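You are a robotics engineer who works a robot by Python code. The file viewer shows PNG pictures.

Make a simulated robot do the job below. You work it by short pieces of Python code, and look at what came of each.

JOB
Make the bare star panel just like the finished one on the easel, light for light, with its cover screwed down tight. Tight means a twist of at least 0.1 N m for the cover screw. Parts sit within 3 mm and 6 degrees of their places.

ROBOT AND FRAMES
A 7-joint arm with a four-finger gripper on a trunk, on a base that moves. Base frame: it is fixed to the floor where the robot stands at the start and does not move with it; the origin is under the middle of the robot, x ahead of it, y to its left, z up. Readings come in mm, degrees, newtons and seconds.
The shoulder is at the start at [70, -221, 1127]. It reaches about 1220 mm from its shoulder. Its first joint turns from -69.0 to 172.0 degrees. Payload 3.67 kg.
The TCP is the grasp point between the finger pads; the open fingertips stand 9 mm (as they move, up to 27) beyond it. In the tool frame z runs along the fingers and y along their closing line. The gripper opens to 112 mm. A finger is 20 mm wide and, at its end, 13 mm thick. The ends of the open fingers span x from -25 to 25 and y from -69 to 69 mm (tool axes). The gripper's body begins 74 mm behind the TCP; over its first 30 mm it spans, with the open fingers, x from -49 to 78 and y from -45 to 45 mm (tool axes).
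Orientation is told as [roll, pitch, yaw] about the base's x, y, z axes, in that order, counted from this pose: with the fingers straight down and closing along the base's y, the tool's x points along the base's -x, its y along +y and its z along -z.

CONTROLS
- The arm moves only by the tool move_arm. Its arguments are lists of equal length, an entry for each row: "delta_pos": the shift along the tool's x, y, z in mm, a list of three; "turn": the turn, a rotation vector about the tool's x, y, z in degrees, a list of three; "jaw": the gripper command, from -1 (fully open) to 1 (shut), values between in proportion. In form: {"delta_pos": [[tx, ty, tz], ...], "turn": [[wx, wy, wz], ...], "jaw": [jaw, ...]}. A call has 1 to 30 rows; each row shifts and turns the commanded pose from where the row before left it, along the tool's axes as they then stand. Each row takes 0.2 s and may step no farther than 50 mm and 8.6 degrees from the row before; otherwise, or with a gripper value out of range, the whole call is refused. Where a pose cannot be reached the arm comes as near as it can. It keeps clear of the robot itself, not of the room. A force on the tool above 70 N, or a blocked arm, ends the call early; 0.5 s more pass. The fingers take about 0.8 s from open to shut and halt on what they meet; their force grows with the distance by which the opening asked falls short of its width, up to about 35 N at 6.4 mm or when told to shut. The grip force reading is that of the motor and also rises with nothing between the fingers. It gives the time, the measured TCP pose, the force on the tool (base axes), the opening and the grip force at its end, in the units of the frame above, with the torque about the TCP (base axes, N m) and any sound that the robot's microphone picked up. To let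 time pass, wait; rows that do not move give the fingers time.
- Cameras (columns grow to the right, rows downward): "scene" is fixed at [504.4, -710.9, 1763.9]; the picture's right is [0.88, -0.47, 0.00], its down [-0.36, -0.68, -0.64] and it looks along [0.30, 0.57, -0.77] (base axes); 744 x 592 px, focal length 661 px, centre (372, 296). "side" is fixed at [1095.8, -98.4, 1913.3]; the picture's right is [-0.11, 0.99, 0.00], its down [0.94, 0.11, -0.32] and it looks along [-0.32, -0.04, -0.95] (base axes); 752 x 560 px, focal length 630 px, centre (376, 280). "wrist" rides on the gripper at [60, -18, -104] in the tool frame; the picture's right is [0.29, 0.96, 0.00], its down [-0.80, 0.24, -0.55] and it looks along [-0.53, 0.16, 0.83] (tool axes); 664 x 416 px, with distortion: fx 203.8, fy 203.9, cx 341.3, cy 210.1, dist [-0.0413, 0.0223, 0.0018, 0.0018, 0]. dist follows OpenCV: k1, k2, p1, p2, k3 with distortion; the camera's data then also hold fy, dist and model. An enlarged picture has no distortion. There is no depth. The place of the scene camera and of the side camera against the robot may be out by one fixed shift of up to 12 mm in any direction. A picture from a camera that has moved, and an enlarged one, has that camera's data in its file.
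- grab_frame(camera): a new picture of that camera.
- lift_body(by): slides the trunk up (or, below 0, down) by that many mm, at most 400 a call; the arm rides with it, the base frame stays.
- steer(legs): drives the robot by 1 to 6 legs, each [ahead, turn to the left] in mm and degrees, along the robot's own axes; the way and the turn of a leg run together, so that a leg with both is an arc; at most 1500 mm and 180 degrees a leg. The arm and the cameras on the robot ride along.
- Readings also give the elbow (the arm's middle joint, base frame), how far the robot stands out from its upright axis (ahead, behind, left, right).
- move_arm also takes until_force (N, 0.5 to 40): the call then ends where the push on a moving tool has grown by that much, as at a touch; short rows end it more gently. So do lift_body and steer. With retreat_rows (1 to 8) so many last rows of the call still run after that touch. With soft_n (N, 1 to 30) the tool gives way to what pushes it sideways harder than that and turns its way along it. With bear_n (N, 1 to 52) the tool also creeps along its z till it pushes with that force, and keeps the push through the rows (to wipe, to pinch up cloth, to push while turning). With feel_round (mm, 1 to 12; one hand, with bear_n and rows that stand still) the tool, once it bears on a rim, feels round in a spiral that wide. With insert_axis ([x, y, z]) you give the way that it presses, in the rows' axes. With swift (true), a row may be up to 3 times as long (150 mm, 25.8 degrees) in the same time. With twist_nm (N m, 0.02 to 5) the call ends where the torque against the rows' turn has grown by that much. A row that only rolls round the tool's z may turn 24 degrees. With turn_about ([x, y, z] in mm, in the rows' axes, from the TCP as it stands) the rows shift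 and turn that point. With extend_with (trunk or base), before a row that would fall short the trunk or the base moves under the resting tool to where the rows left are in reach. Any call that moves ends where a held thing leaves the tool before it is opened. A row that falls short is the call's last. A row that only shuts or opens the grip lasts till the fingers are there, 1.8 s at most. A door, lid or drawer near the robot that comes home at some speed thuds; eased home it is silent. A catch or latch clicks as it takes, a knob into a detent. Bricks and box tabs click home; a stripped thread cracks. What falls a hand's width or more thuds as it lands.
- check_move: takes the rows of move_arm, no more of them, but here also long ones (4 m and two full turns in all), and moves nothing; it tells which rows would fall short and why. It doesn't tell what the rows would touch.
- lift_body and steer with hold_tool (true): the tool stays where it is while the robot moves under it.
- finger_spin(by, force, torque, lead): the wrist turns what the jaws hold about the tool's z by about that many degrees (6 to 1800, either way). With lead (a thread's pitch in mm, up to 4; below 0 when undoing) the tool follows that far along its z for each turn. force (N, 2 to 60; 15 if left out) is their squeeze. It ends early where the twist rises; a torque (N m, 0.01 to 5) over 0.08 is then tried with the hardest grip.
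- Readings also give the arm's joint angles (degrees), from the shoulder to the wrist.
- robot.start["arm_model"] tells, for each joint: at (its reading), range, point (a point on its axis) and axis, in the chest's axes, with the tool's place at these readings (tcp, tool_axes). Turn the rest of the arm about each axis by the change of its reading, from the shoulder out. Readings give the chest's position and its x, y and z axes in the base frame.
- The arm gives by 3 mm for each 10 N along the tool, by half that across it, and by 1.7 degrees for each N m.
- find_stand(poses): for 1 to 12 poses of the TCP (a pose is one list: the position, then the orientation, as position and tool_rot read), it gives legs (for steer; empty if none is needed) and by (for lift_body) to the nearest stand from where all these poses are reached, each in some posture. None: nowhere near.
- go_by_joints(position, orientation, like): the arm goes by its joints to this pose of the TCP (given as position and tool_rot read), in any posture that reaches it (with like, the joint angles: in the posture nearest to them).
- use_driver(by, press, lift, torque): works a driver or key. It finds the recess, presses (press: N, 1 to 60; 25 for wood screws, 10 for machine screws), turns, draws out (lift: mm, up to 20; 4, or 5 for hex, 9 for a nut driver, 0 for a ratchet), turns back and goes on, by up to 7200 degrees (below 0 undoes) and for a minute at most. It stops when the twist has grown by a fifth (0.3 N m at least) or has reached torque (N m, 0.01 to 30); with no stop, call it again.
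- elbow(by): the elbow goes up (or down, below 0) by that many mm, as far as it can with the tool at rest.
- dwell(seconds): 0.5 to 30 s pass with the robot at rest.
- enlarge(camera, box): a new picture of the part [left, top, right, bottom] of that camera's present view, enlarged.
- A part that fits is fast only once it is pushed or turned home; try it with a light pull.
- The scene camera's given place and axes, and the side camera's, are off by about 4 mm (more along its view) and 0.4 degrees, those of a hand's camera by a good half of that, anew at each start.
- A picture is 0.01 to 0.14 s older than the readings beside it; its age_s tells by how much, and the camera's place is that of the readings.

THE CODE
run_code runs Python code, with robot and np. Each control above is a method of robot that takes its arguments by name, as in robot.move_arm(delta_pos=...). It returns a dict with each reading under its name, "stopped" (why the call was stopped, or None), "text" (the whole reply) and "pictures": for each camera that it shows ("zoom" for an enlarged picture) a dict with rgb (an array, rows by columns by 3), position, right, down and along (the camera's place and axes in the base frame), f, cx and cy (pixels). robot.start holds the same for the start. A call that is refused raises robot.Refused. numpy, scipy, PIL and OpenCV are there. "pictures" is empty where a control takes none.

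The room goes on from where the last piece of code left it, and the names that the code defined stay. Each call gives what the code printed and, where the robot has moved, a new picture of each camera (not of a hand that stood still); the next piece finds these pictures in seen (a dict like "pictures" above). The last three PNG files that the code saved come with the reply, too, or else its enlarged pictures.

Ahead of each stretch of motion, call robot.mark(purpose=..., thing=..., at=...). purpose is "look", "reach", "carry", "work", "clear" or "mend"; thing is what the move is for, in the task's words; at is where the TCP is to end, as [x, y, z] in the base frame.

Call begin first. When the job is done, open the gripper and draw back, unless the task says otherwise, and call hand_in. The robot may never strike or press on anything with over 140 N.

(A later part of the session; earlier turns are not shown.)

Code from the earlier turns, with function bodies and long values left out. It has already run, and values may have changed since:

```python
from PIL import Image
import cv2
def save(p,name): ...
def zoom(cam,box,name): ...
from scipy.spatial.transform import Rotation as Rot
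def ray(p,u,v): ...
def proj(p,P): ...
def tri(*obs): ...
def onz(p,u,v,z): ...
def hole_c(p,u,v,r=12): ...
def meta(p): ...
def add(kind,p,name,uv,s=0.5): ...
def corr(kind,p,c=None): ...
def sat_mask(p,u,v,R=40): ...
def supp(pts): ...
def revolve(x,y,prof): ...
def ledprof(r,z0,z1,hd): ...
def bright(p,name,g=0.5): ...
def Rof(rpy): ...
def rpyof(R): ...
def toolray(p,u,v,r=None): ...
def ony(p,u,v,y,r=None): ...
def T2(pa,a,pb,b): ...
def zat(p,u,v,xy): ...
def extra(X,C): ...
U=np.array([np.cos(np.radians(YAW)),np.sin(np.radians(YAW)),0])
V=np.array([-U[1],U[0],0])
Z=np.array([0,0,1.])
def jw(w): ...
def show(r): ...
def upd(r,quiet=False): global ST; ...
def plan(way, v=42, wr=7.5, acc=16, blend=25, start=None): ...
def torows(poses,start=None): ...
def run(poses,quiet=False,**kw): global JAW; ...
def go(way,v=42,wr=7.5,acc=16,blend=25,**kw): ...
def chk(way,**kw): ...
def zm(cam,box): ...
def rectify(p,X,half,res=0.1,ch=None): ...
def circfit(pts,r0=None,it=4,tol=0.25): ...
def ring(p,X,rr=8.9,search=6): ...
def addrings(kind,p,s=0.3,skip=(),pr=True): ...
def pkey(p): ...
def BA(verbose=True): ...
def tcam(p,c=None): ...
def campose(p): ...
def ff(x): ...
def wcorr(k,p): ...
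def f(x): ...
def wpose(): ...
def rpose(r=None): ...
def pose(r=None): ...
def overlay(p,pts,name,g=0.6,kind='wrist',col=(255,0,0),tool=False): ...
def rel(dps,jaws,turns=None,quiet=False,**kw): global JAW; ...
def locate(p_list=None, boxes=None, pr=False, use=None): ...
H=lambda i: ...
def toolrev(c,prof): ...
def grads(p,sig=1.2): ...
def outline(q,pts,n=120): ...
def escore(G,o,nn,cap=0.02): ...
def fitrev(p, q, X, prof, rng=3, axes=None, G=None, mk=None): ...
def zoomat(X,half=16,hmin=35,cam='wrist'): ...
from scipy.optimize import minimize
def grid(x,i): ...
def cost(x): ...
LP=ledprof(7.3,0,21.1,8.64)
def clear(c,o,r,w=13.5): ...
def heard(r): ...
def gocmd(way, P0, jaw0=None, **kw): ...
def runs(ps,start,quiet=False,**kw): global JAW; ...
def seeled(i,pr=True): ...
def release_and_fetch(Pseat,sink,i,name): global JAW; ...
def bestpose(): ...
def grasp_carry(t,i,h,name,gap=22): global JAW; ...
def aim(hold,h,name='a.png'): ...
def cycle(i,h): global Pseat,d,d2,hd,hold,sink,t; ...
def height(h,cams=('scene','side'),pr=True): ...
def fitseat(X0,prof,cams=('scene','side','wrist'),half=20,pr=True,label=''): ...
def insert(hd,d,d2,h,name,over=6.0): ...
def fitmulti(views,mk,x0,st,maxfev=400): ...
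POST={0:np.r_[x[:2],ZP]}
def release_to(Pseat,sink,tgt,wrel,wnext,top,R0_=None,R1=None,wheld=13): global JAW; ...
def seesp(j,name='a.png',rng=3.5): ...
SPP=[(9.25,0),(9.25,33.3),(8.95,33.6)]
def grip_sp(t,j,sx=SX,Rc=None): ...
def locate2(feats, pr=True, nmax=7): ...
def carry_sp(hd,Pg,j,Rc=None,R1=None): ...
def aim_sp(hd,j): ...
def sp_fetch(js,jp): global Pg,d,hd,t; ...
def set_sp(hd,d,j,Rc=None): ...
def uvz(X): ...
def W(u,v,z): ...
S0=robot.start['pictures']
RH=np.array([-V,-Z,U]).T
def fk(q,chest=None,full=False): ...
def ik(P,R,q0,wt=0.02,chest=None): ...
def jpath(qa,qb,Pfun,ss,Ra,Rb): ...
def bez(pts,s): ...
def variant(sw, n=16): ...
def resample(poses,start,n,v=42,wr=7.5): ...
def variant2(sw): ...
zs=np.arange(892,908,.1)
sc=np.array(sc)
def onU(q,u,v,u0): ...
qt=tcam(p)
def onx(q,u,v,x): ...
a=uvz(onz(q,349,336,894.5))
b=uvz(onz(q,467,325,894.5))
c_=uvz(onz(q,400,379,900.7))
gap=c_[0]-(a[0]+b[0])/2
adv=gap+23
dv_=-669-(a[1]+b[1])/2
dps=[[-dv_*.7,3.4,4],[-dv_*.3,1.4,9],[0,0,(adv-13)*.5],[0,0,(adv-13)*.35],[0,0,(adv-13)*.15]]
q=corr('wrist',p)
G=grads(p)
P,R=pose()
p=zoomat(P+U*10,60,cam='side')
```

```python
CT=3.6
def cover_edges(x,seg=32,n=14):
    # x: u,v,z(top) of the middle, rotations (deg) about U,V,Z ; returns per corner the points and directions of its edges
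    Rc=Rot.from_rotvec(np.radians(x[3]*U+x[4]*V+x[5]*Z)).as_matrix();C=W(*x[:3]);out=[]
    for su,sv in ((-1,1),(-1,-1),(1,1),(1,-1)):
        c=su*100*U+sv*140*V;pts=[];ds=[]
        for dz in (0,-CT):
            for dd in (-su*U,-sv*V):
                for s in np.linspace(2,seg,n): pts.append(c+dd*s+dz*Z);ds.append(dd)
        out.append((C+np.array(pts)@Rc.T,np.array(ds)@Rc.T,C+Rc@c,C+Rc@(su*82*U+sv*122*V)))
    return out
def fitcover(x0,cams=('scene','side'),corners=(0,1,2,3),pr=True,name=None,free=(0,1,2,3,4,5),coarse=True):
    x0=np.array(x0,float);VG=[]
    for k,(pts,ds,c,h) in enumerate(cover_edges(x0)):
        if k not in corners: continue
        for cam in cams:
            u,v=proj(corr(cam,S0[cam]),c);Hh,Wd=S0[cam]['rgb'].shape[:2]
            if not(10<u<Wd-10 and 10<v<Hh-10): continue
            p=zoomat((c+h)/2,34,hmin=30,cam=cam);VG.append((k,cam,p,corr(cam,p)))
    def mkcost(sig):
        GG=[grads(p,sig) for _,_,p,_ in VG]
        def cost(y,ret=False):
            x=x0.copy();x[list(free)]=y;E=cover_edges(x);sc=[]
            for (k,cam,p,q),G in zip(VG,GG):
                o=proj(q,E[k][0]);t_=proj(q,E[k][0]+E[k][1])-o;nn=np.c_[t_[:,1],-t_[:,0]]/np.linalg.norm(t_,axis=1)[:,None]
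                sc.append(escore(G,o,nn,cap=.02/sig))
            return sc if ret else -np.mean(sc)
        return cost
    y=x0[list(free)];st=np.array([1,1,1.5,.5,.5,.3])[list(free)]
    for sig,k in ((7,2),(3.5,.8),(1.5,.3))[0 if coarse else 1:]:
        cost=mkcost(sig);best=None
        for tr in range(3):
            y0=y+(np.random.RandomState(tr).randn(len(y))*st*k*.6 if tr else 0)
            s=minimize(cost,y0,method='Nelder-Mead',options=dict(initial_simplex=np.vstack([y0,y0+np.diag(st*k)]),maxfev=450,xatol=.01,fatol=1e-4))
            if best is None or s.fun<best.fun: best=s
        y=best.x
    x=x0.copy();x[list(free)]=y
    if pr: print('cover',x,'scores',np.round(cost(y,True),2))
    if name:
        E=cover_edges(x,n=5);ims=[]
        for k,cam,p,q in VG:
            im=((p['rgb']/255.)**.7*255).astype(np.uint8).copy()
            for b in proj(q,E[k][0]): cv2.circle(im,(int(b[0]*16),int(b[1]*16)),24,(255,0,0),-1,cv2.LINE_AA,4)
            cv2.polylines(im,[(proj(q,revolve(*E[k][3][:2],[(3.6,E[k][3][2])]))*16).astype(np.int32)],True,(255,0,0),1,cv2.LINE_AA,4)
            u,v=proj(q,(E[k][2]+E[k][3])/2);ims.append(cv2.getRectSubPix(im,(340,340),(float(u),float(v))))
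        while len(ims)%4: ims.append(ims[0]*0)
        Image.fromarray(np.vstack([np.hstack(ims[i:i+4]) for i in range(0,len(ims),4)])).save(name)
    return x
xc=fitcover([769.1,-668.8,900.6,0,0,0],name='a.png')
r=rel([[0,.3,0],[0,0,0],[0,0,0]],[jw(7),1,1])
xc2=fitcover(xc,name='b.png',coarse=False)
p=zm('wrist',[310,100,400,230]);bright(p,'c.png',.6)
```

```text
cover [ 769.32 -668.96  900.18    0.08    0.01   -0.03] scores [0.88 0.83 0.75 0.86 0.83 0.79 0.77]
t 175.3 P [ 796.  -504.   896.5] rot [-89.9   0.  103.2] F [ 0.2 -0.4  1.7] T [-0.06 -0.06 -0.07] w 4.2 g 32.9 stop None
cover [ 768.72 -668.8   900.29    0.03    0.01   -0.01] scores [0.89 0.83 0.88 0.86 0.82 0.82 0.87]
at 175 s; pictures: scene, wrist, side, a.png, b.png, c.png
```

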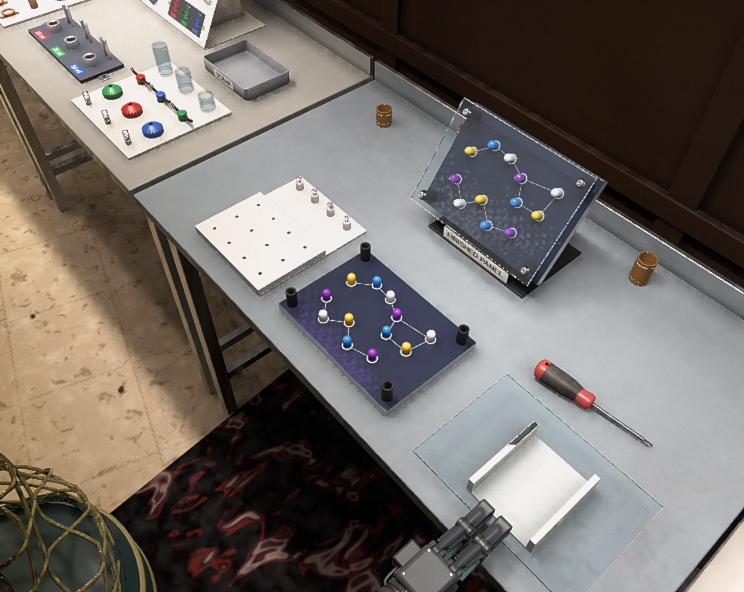

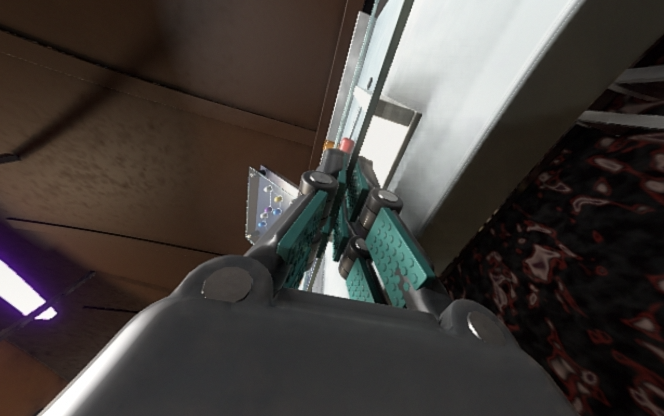

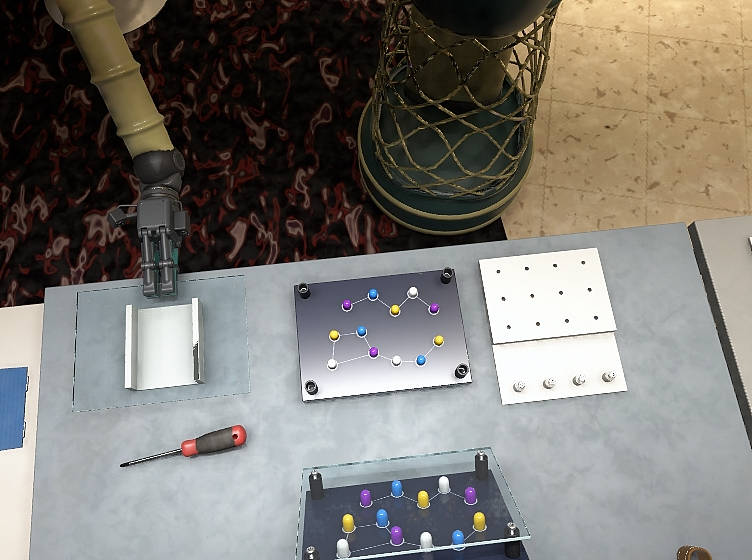

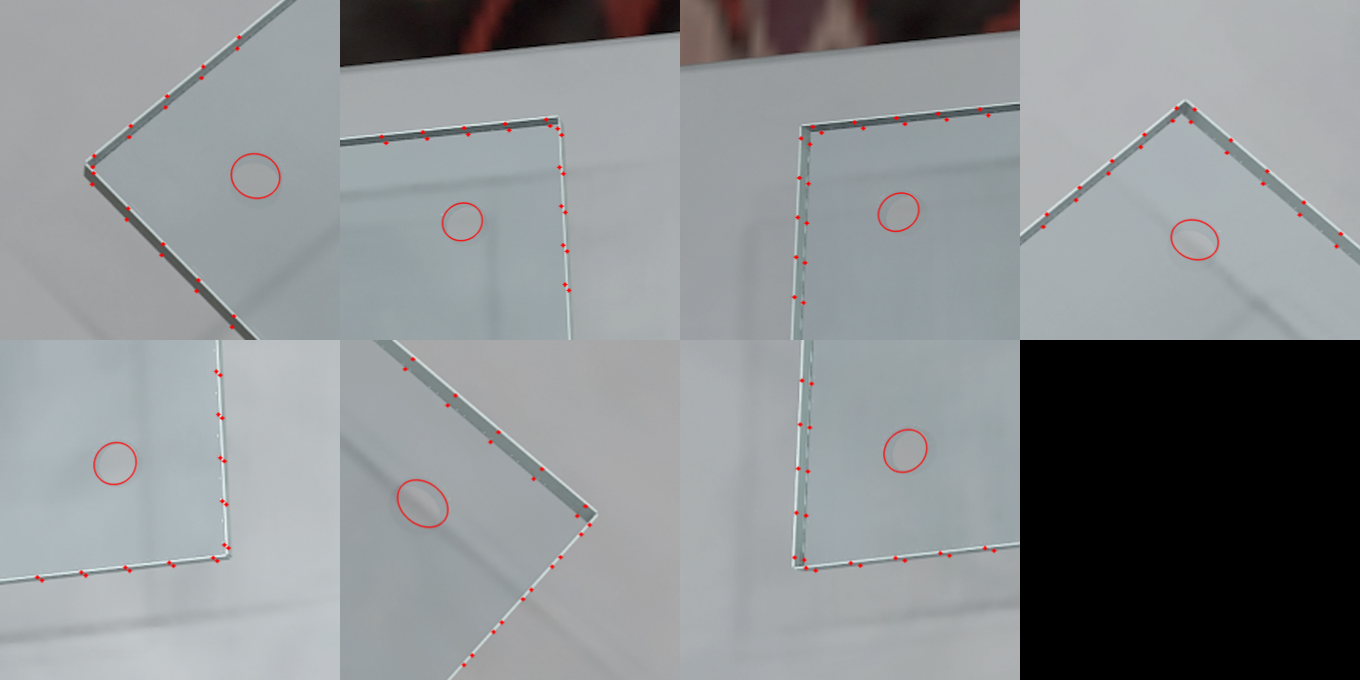

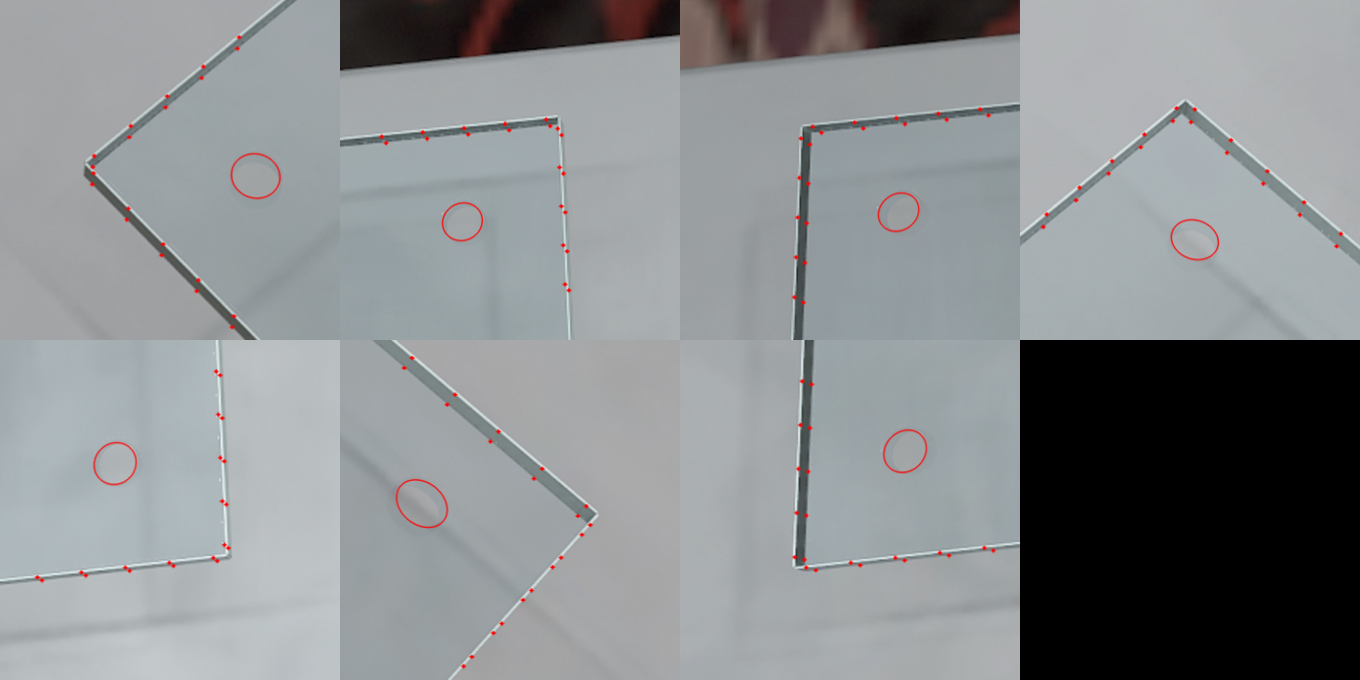

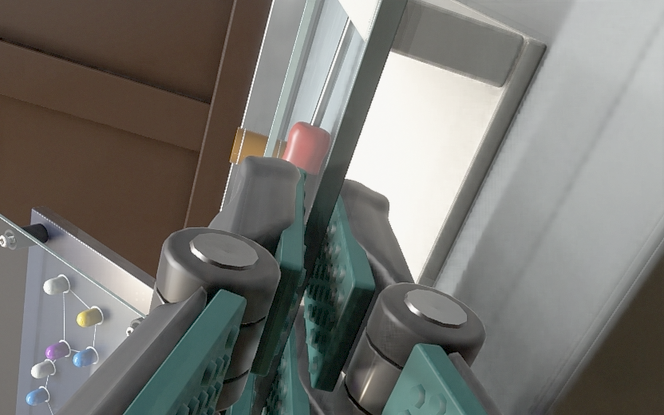

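```python
P,R=bestpose();Pc0=P.copy()
robot.mark(purpose='carry',thing='cover',at=(P+W(789.3-768.7,-308.9+668.8,18)).tolist())
r=gocmd=None
ps=[(P+Z*z+V*v+U*u,RH,1) for z,v,u in((3,0,0),(10,0,0),(20,1,0),(31,4,.3),(40,10,.6),(45,16,1),(46,18,1))]
r=runs(ps,(P,RH))
xc3=fitcover(xc2+[1,18,44,0,1,0],name='a.png')
P,R=pose();print(uvz(P),np.degrees(Rot.from_matrix(RH.T@R).as_rotvec()))
```

```text
t 177.9 P [ 793.6 -486.6  942.3] rot [-90.    0.1 103. ] F [ 0.  -0.8 -1.5] T [-0.04  0.29  0.  ] w 4.2 g 32.5 stop None
cover [ 770.86 -650.99  943.11   -0.09    1.43   -0.11] scores [0.91 0.79 0.83 0.92 0.81 0.82 0.84]
[ 664.84 -653.32  940.28] [-0.07 -0.04 -0.09]
at 178 s; pictures: scene, wrist, side, a.png
```

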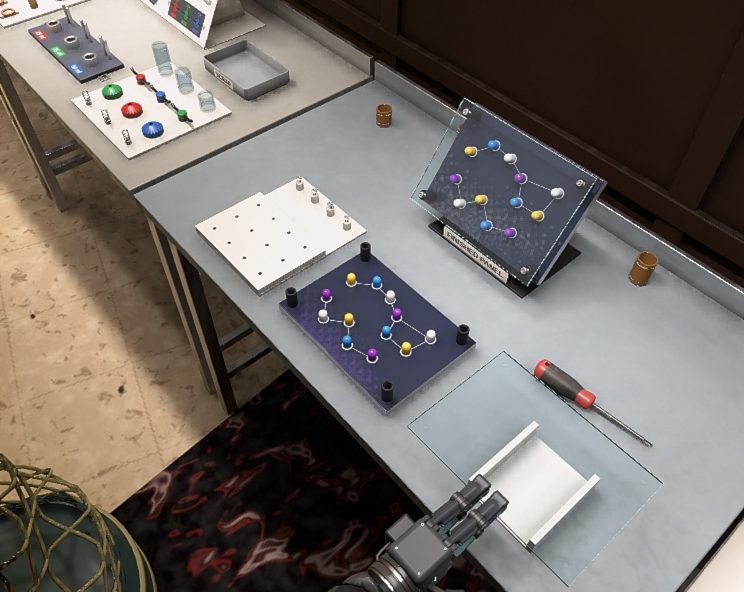

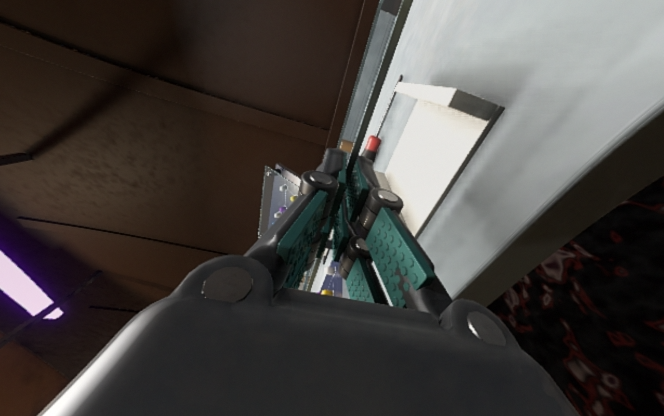

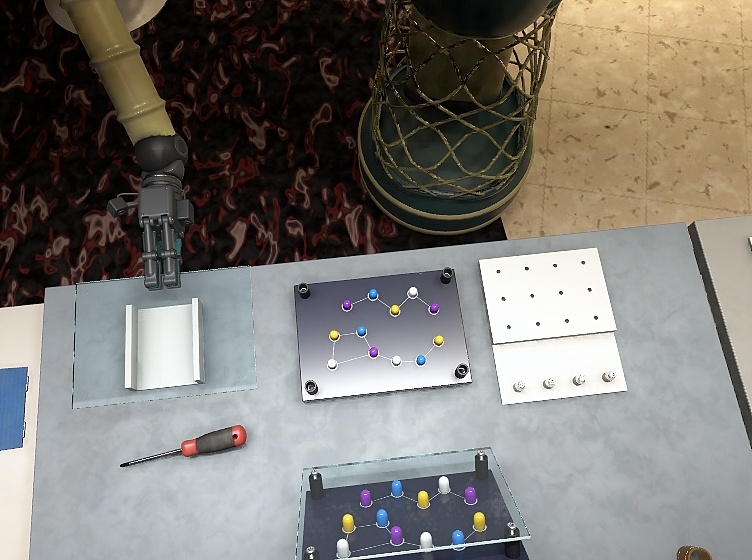

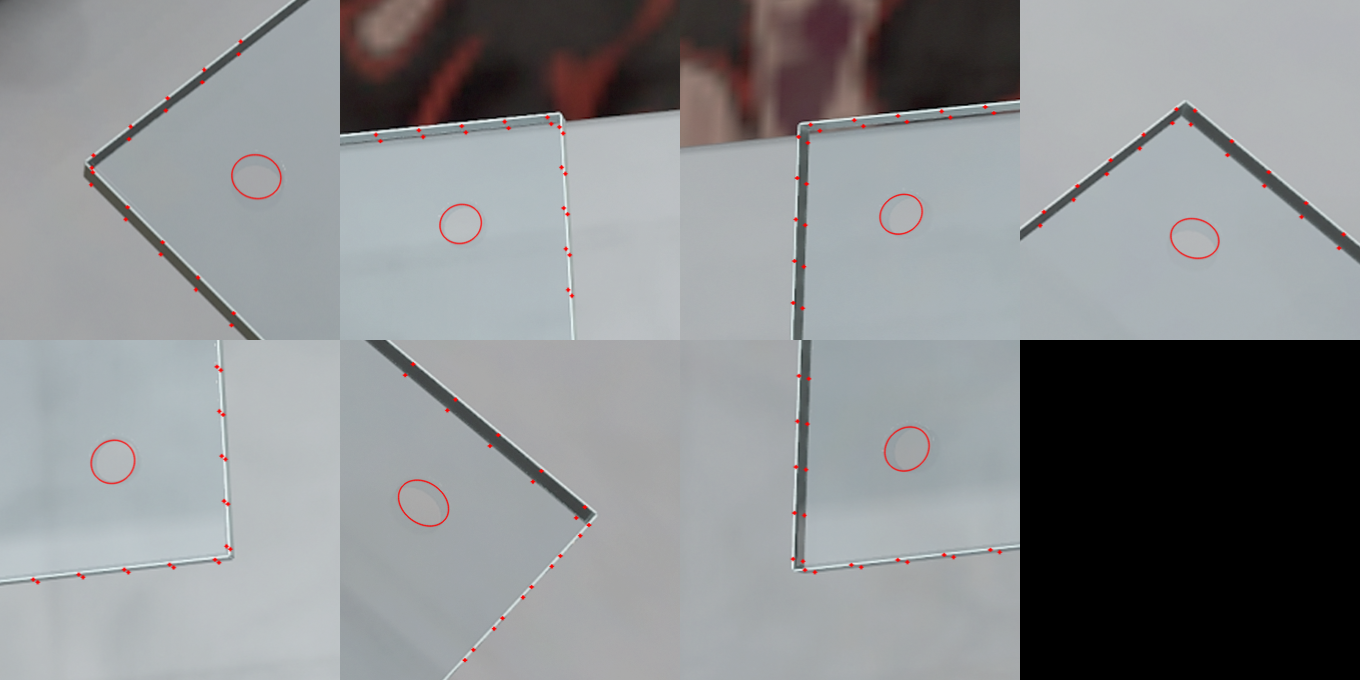

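```python
for cam in ('scene','side'):
    sh=[]
    for i in (0,1,4,5,8,10,11):
        p=zoomat(H(i)+Z*5,20,hmin=25,cam=cam);X,sc=fitrev(p,corr(cam,p),H(i),[(9.18,0)],rng=1);sh.append(X-H(i))
    print(cam,np.array(sh)[:,:2].T)
PCEN=uvz(np.mean([POST[j] for j in range(4)],0));print(PCEN)
pyaw=np.degrees(np.arctan2((POST[2]+POST[3]-POST[0]-POST[1])@V,(POST[2]+POST[3]-POST[0]-POST[1])@U));pyaw2=-np.degrees(np.arctan2((POST[0]+POST[2]-POST[1]-POST[3])@U,(POST[0]+POST[2]-POST[1]-POST[3])@V));print(pyaw,pyaw2)
def cover_move(xnow,xgoal,P,Rc):
    Rn=Rot.from_rotvec(np.radians(xnow[3]*U+xnow[4]*V+xnow[5]*Z)).as_matrix();Rg=Rot.from_rotvec(np.radians(xgoal[3]*U+xgoal[4]*V+xgoal[5]*Z)).as_matrix()
    D=Rg@Rn.T
    return W(*xgoal[:3])+D@(P-W(*xnow[:3])),D@Rc
P,R=bestpose()
xg=np.array([PCEN[0],PCEN[1],925,0,.15,0])
P1,R1=cover_move(xc3,xg,P,RH)
ps=plan([(P1+Z*20,R1,None),(P1,R1,None)],start=(P,RH),v=34,acc=8,blend=18)
print(robot.check_move(**torows(ps,(P,RH)))['text'])
r=runs(ps,(P,RH));RC=R1
xc4=fitcover(xg,name='a.png')
print(r['joint angles'],r['elbow'])
```

```text
scene [[ 0.    0.    0.    0.05  0.05  0.    0.05]
 [-0.2  -0.25 -0.3  -0.05 -0.2  -0.35 -0.25]]
side [[0.05 0.   0.1  0.05 0.05 0.05 0.1 ]
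 [0.2  0.15 0.25 0.25 0.25 0.3  0.25]]
[ 789.33 -308.89  880.41]
0.07929178052376724 -0.05771008156728272
every row is in reach
t 181.3 P [ 733.5 -147.9  920.9] rot [-90.9  -0.1 103.3] F [ 0.4  0.  -3.7] T [-0.04  0.2   0.03] w 4.2 g 33.0 stop None
cover [ 787.41 -308.44  925.1     0.27    0.32    0.07] scores [0.82 0.89 0.83 0.82 0.86 0.85 0.87 0.83]
[113.0, 37.7, 30.4, 129.0, -27.1, 80.1, -132.9] [470.9, -526.8, 1264.4]
at 181 s; pictures: scene, wrist, side, a.png
```

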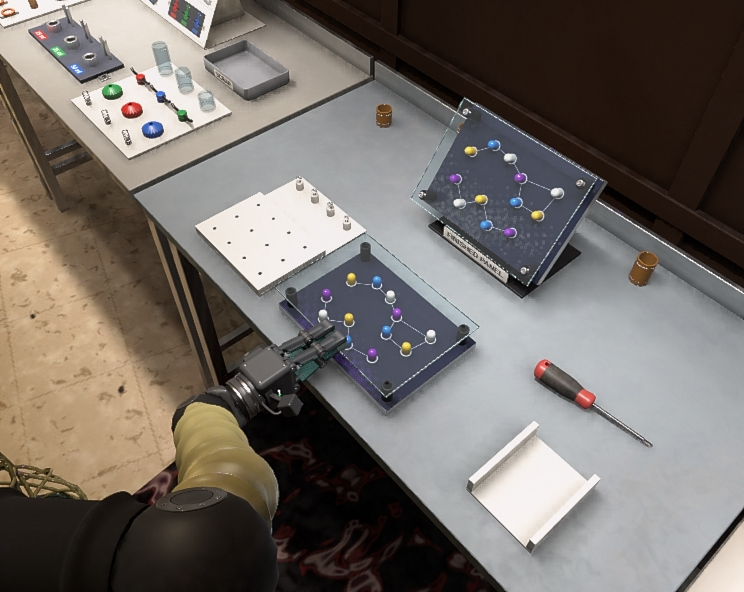

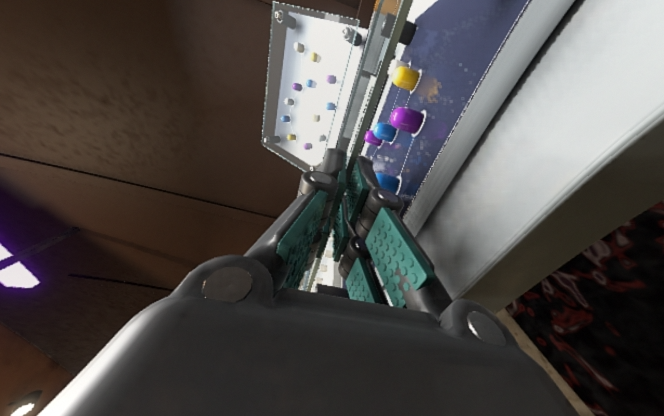

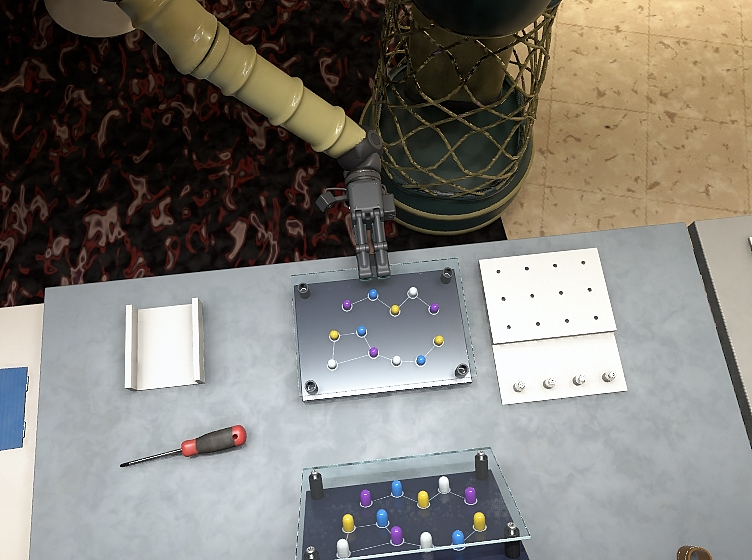

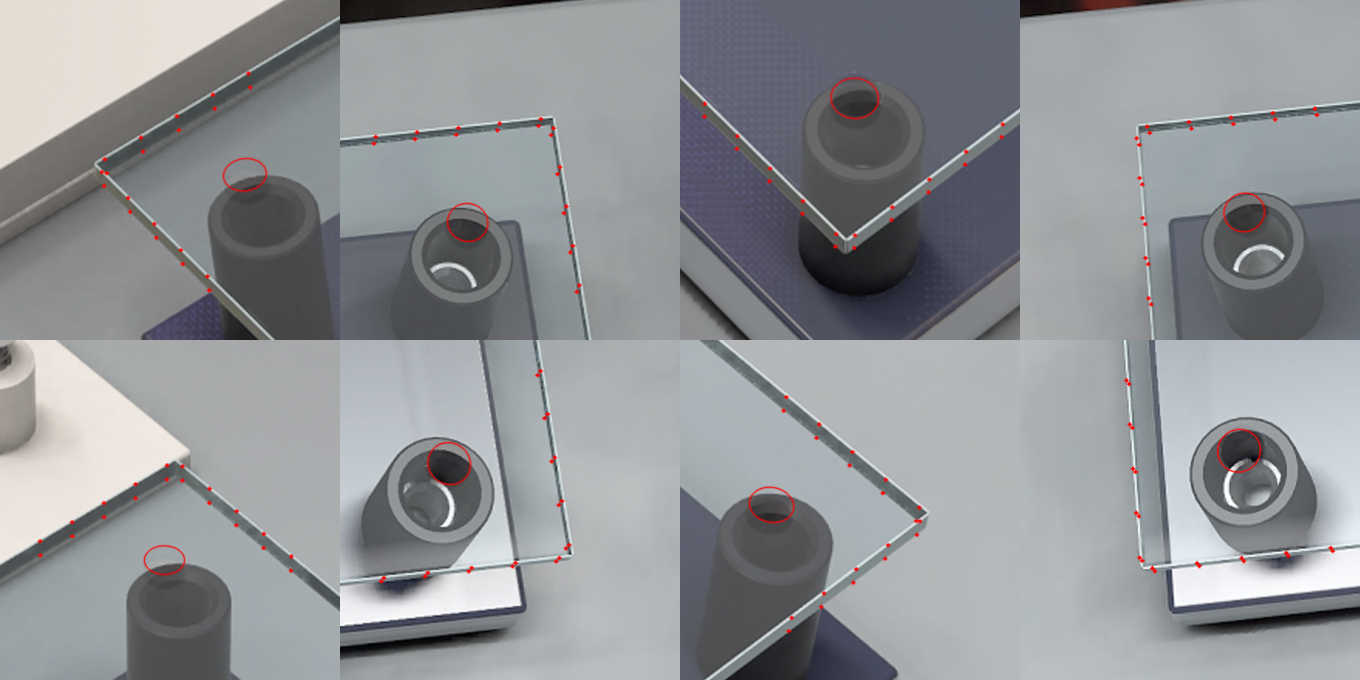

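```python
CG=np.array([789.6,-308.8,917.6,0,0,0])
P,R=bestpose()
xg=CG+[0,0,2.0,0,.15,0]
P1,R1=cover_move(xc4,xg,P,RC)
ps=plan([(P1,R1,None)],start=(P,RC),v=3,wr=.2,acc=2)
r=runs(ps,(P,RC));RC=R1
xc5=fitcover(xg,name='a.png',coarse=False)
```

```text
t 182.5 P [ 736.2 -147.2  916. ] rot [-90.9  -0.1 103.3] F [ 0.2 -0.3 -2.7] T [-0.08  0.28  0.  ] w 4.2 g 32.9 stop None
cover [ 789.69 -308.03  918.91    0.19    0.34    0.04] scores [0.82 0.9  0.8  0.86 0.88 0.86 0.83 0.84]
at 183 s; pictures: scene, wrist, side, a.png
```

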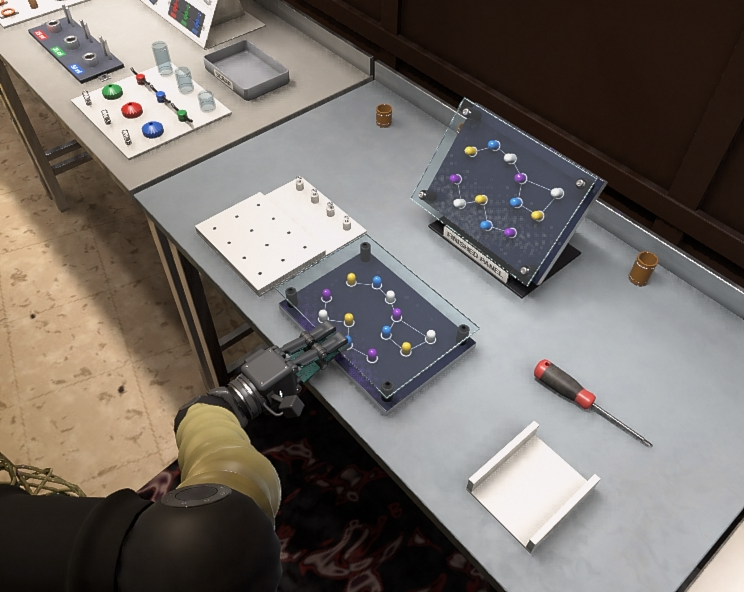

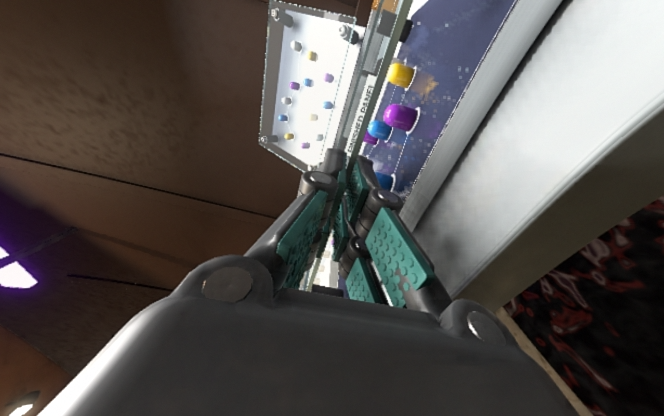

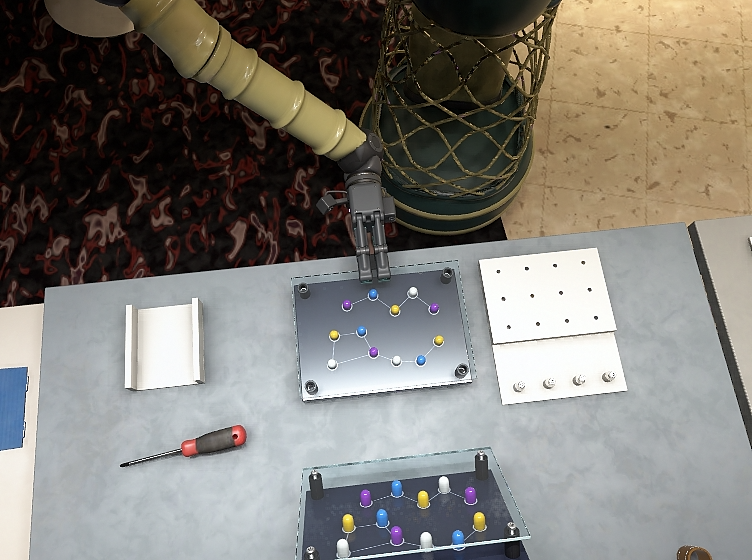

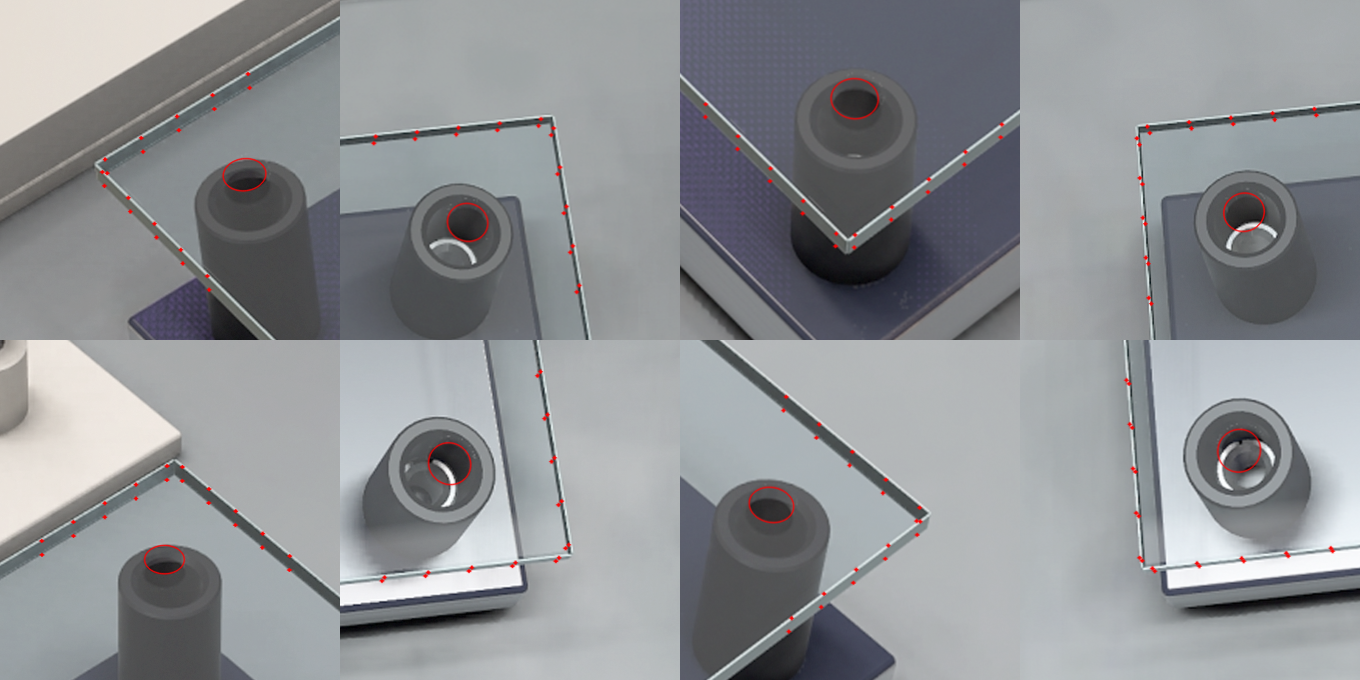

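```python
d1=RC.T@(-V*1.0-U*.1);d2=RC.T@(-Z*1.0)
r=rel([d1,d2,d2,[0,0,0],[0,0,0]],1)
xc6=fitcover(CG+[0,0,.2,0,.05,0],name='a.png',coarse=False)
```

```text
t 183.6 P [ 738.3 -148.7  914.9] rot [-91.2   0.1 103.1] F [ 0.3  0.5 -2.7] T [-0.06  0.27  0.01] w 4.2 g 33.3 stop None
cover [ 790.81 -309.49  918.05   -0.05    0.17    0.01] scores [0.86 0.9  0.78 0.85 0.91 0.87 0.84 0.83]
at 184 s; pictures: scene, wrist, side, a.png
```

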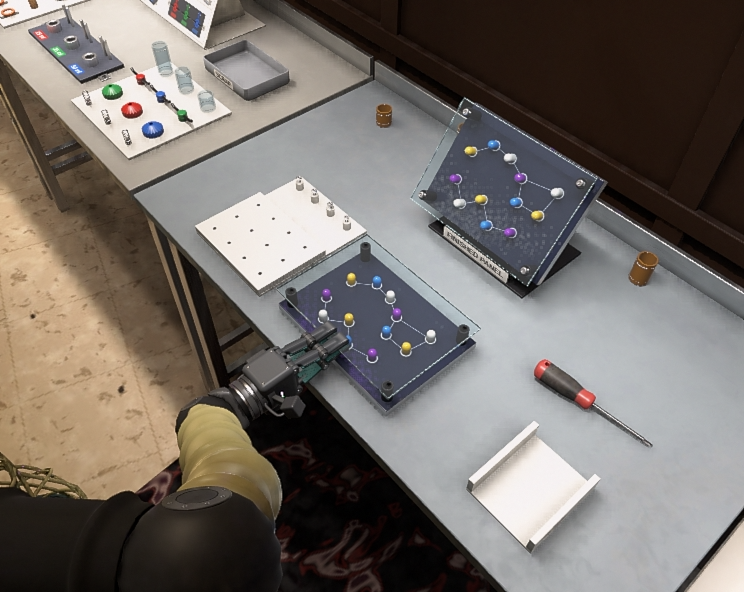

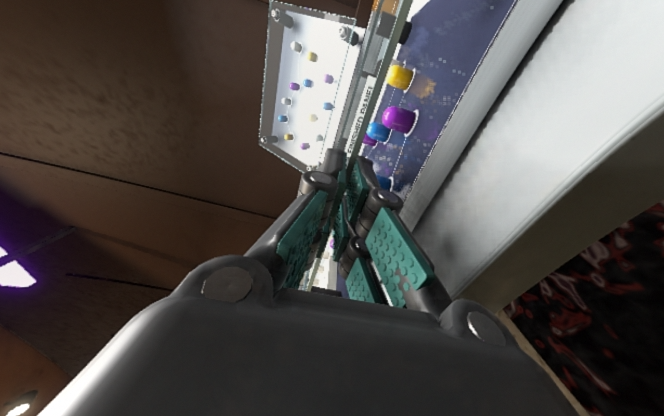

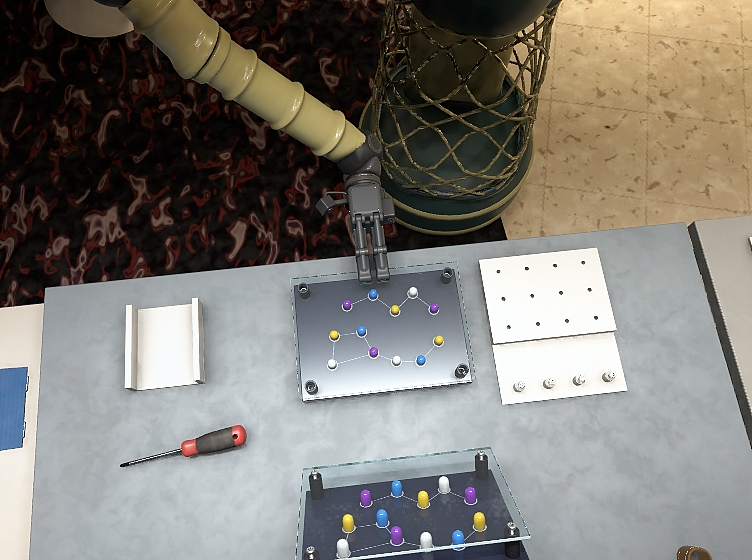

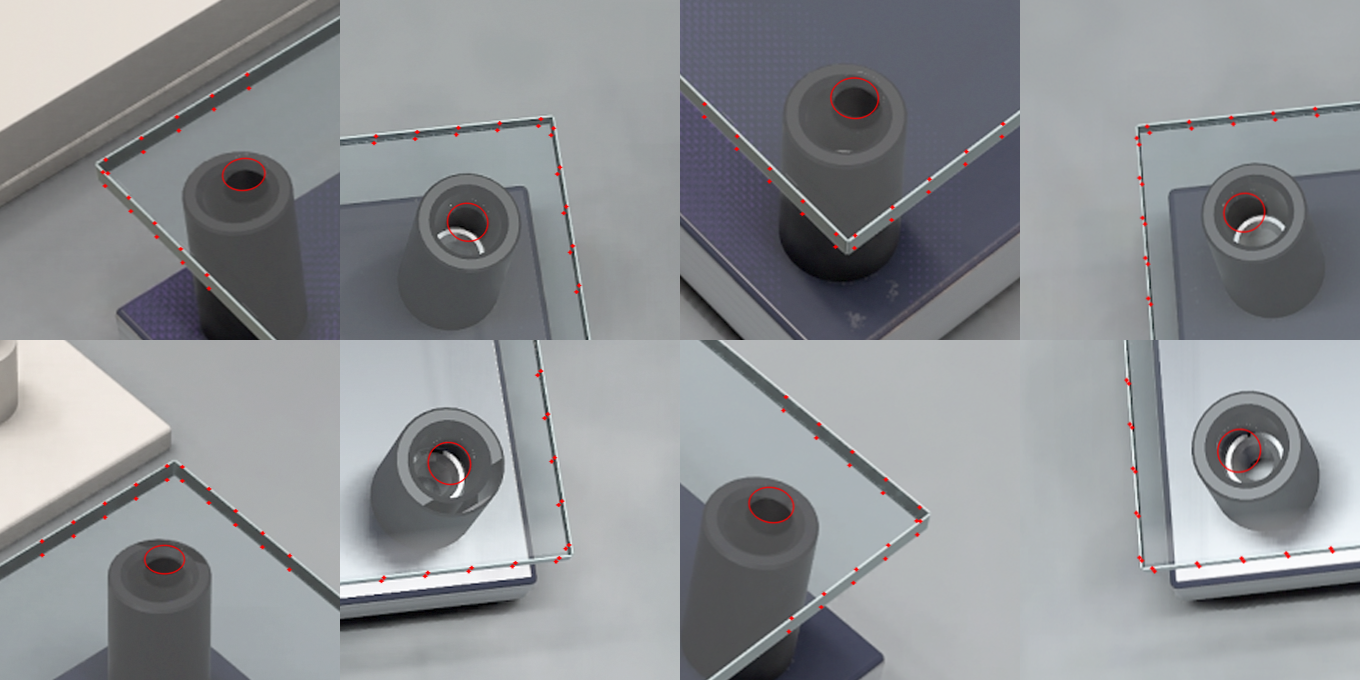

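```python
d1=RC.T@(V*.55-U*1.1);d2=RC.T@(-Z*.8)
r=rel([d1,d2,[0,0,0],[0,0,0]],1)
xc7=fitcover(CG+[0,0,.1,0,.05,0],name='a.png',coarse=False)
```

```text
t 184.5 P [ 737.1 -149.3  913.9] rot [-91.3   0.  103.1] F [ 0.5 -0.3 -2. ] T [ 0.01  0.15 -0.02] w 4.2 g 32.9 stop None
cover [ 789.19 -309.68  917.26    0.09    0.01    0.04] scores [0.84 0.88 0.8  0.84 0.89 0.87 0.83 0.84]
at 185 s; pictures: scene, wrist, side, a.png
```

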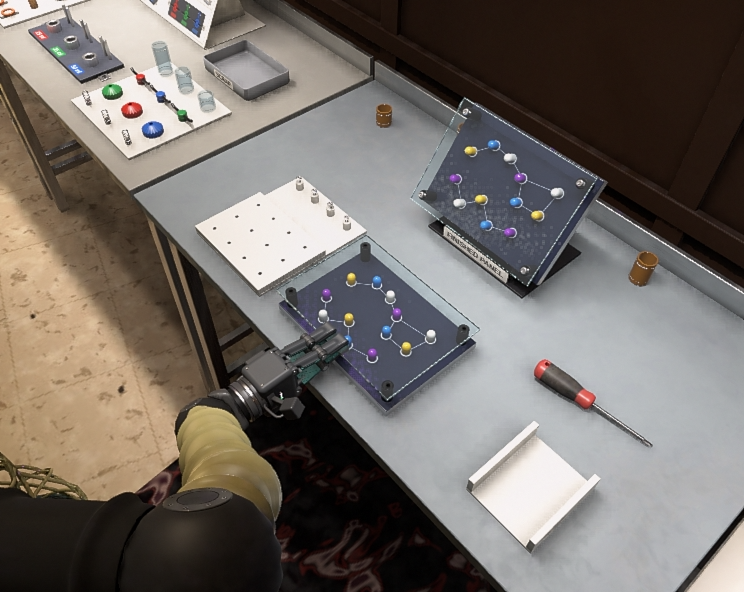

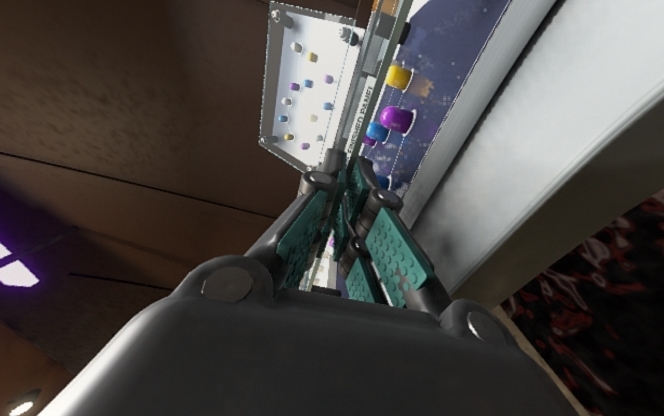

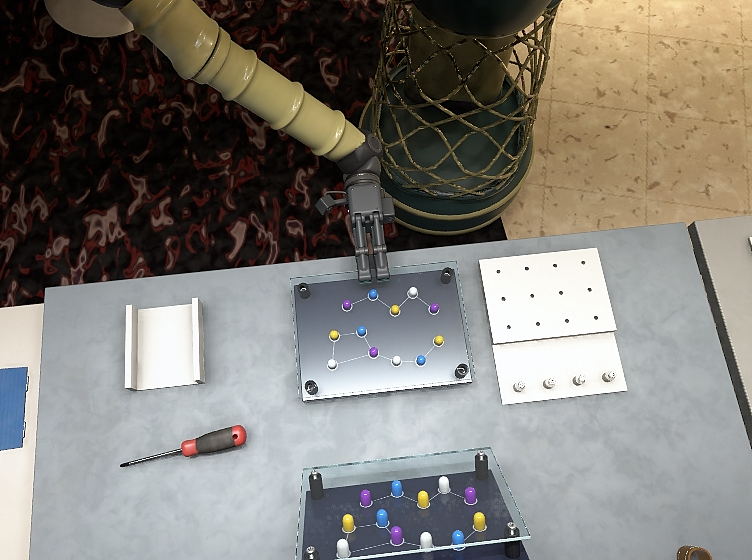

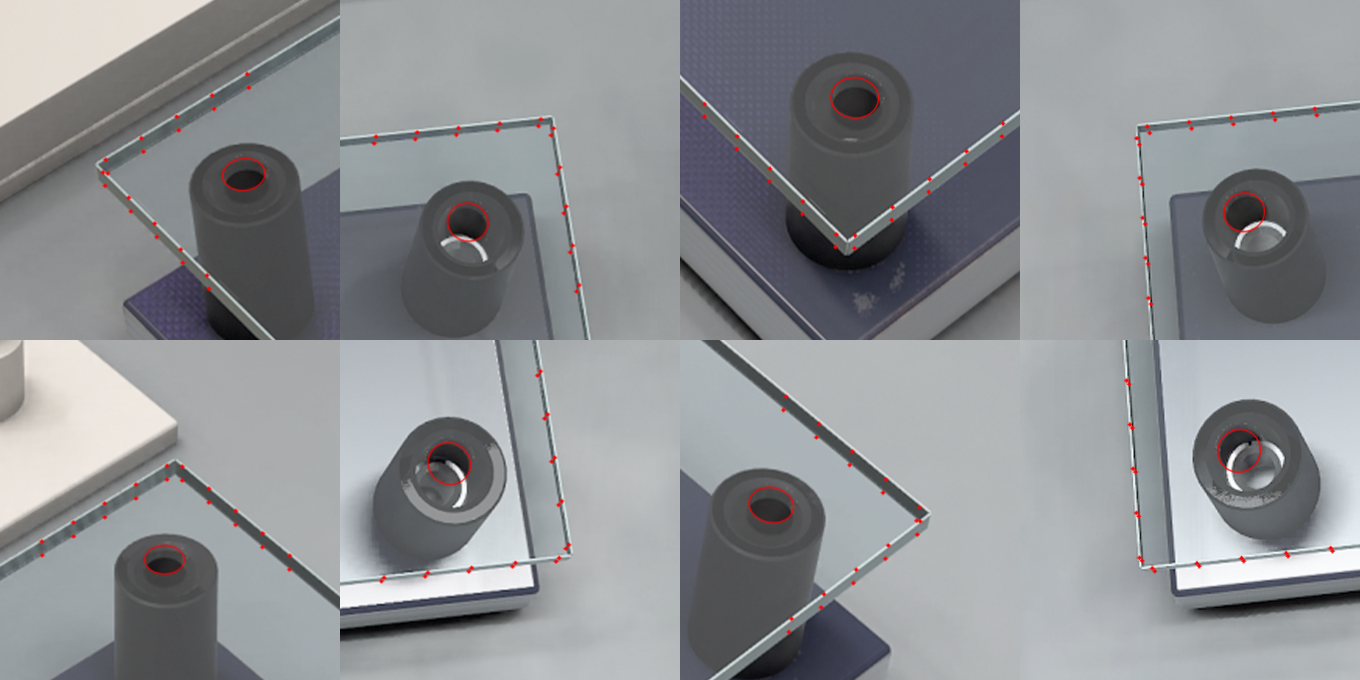

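```python
d1=RC.T@(V*.9+U*.2)
r=rel([d1,[0,0,0],[0,0,0]],1)
xc8=fitcover(CG+[0,0,-.3,0,0,0],name='a.png',coarse=False)
```

```text
t 185.2 P [ 734.2 -148.2  914.2] rot [-91.3   0.  103.1] F [ 1.  -0.4  1.1] T [0.02 0.19 0.02] w 4.2 g 32.7 stop None
cover [ 789.17 -308.81  917.26    0.08   -0.01    0.01] scores [0.85 0.89 0.8  0.84 0.87 0.88 0.81 0.85]
at 185 s; pictures: scene, wrist, side, a.png
```

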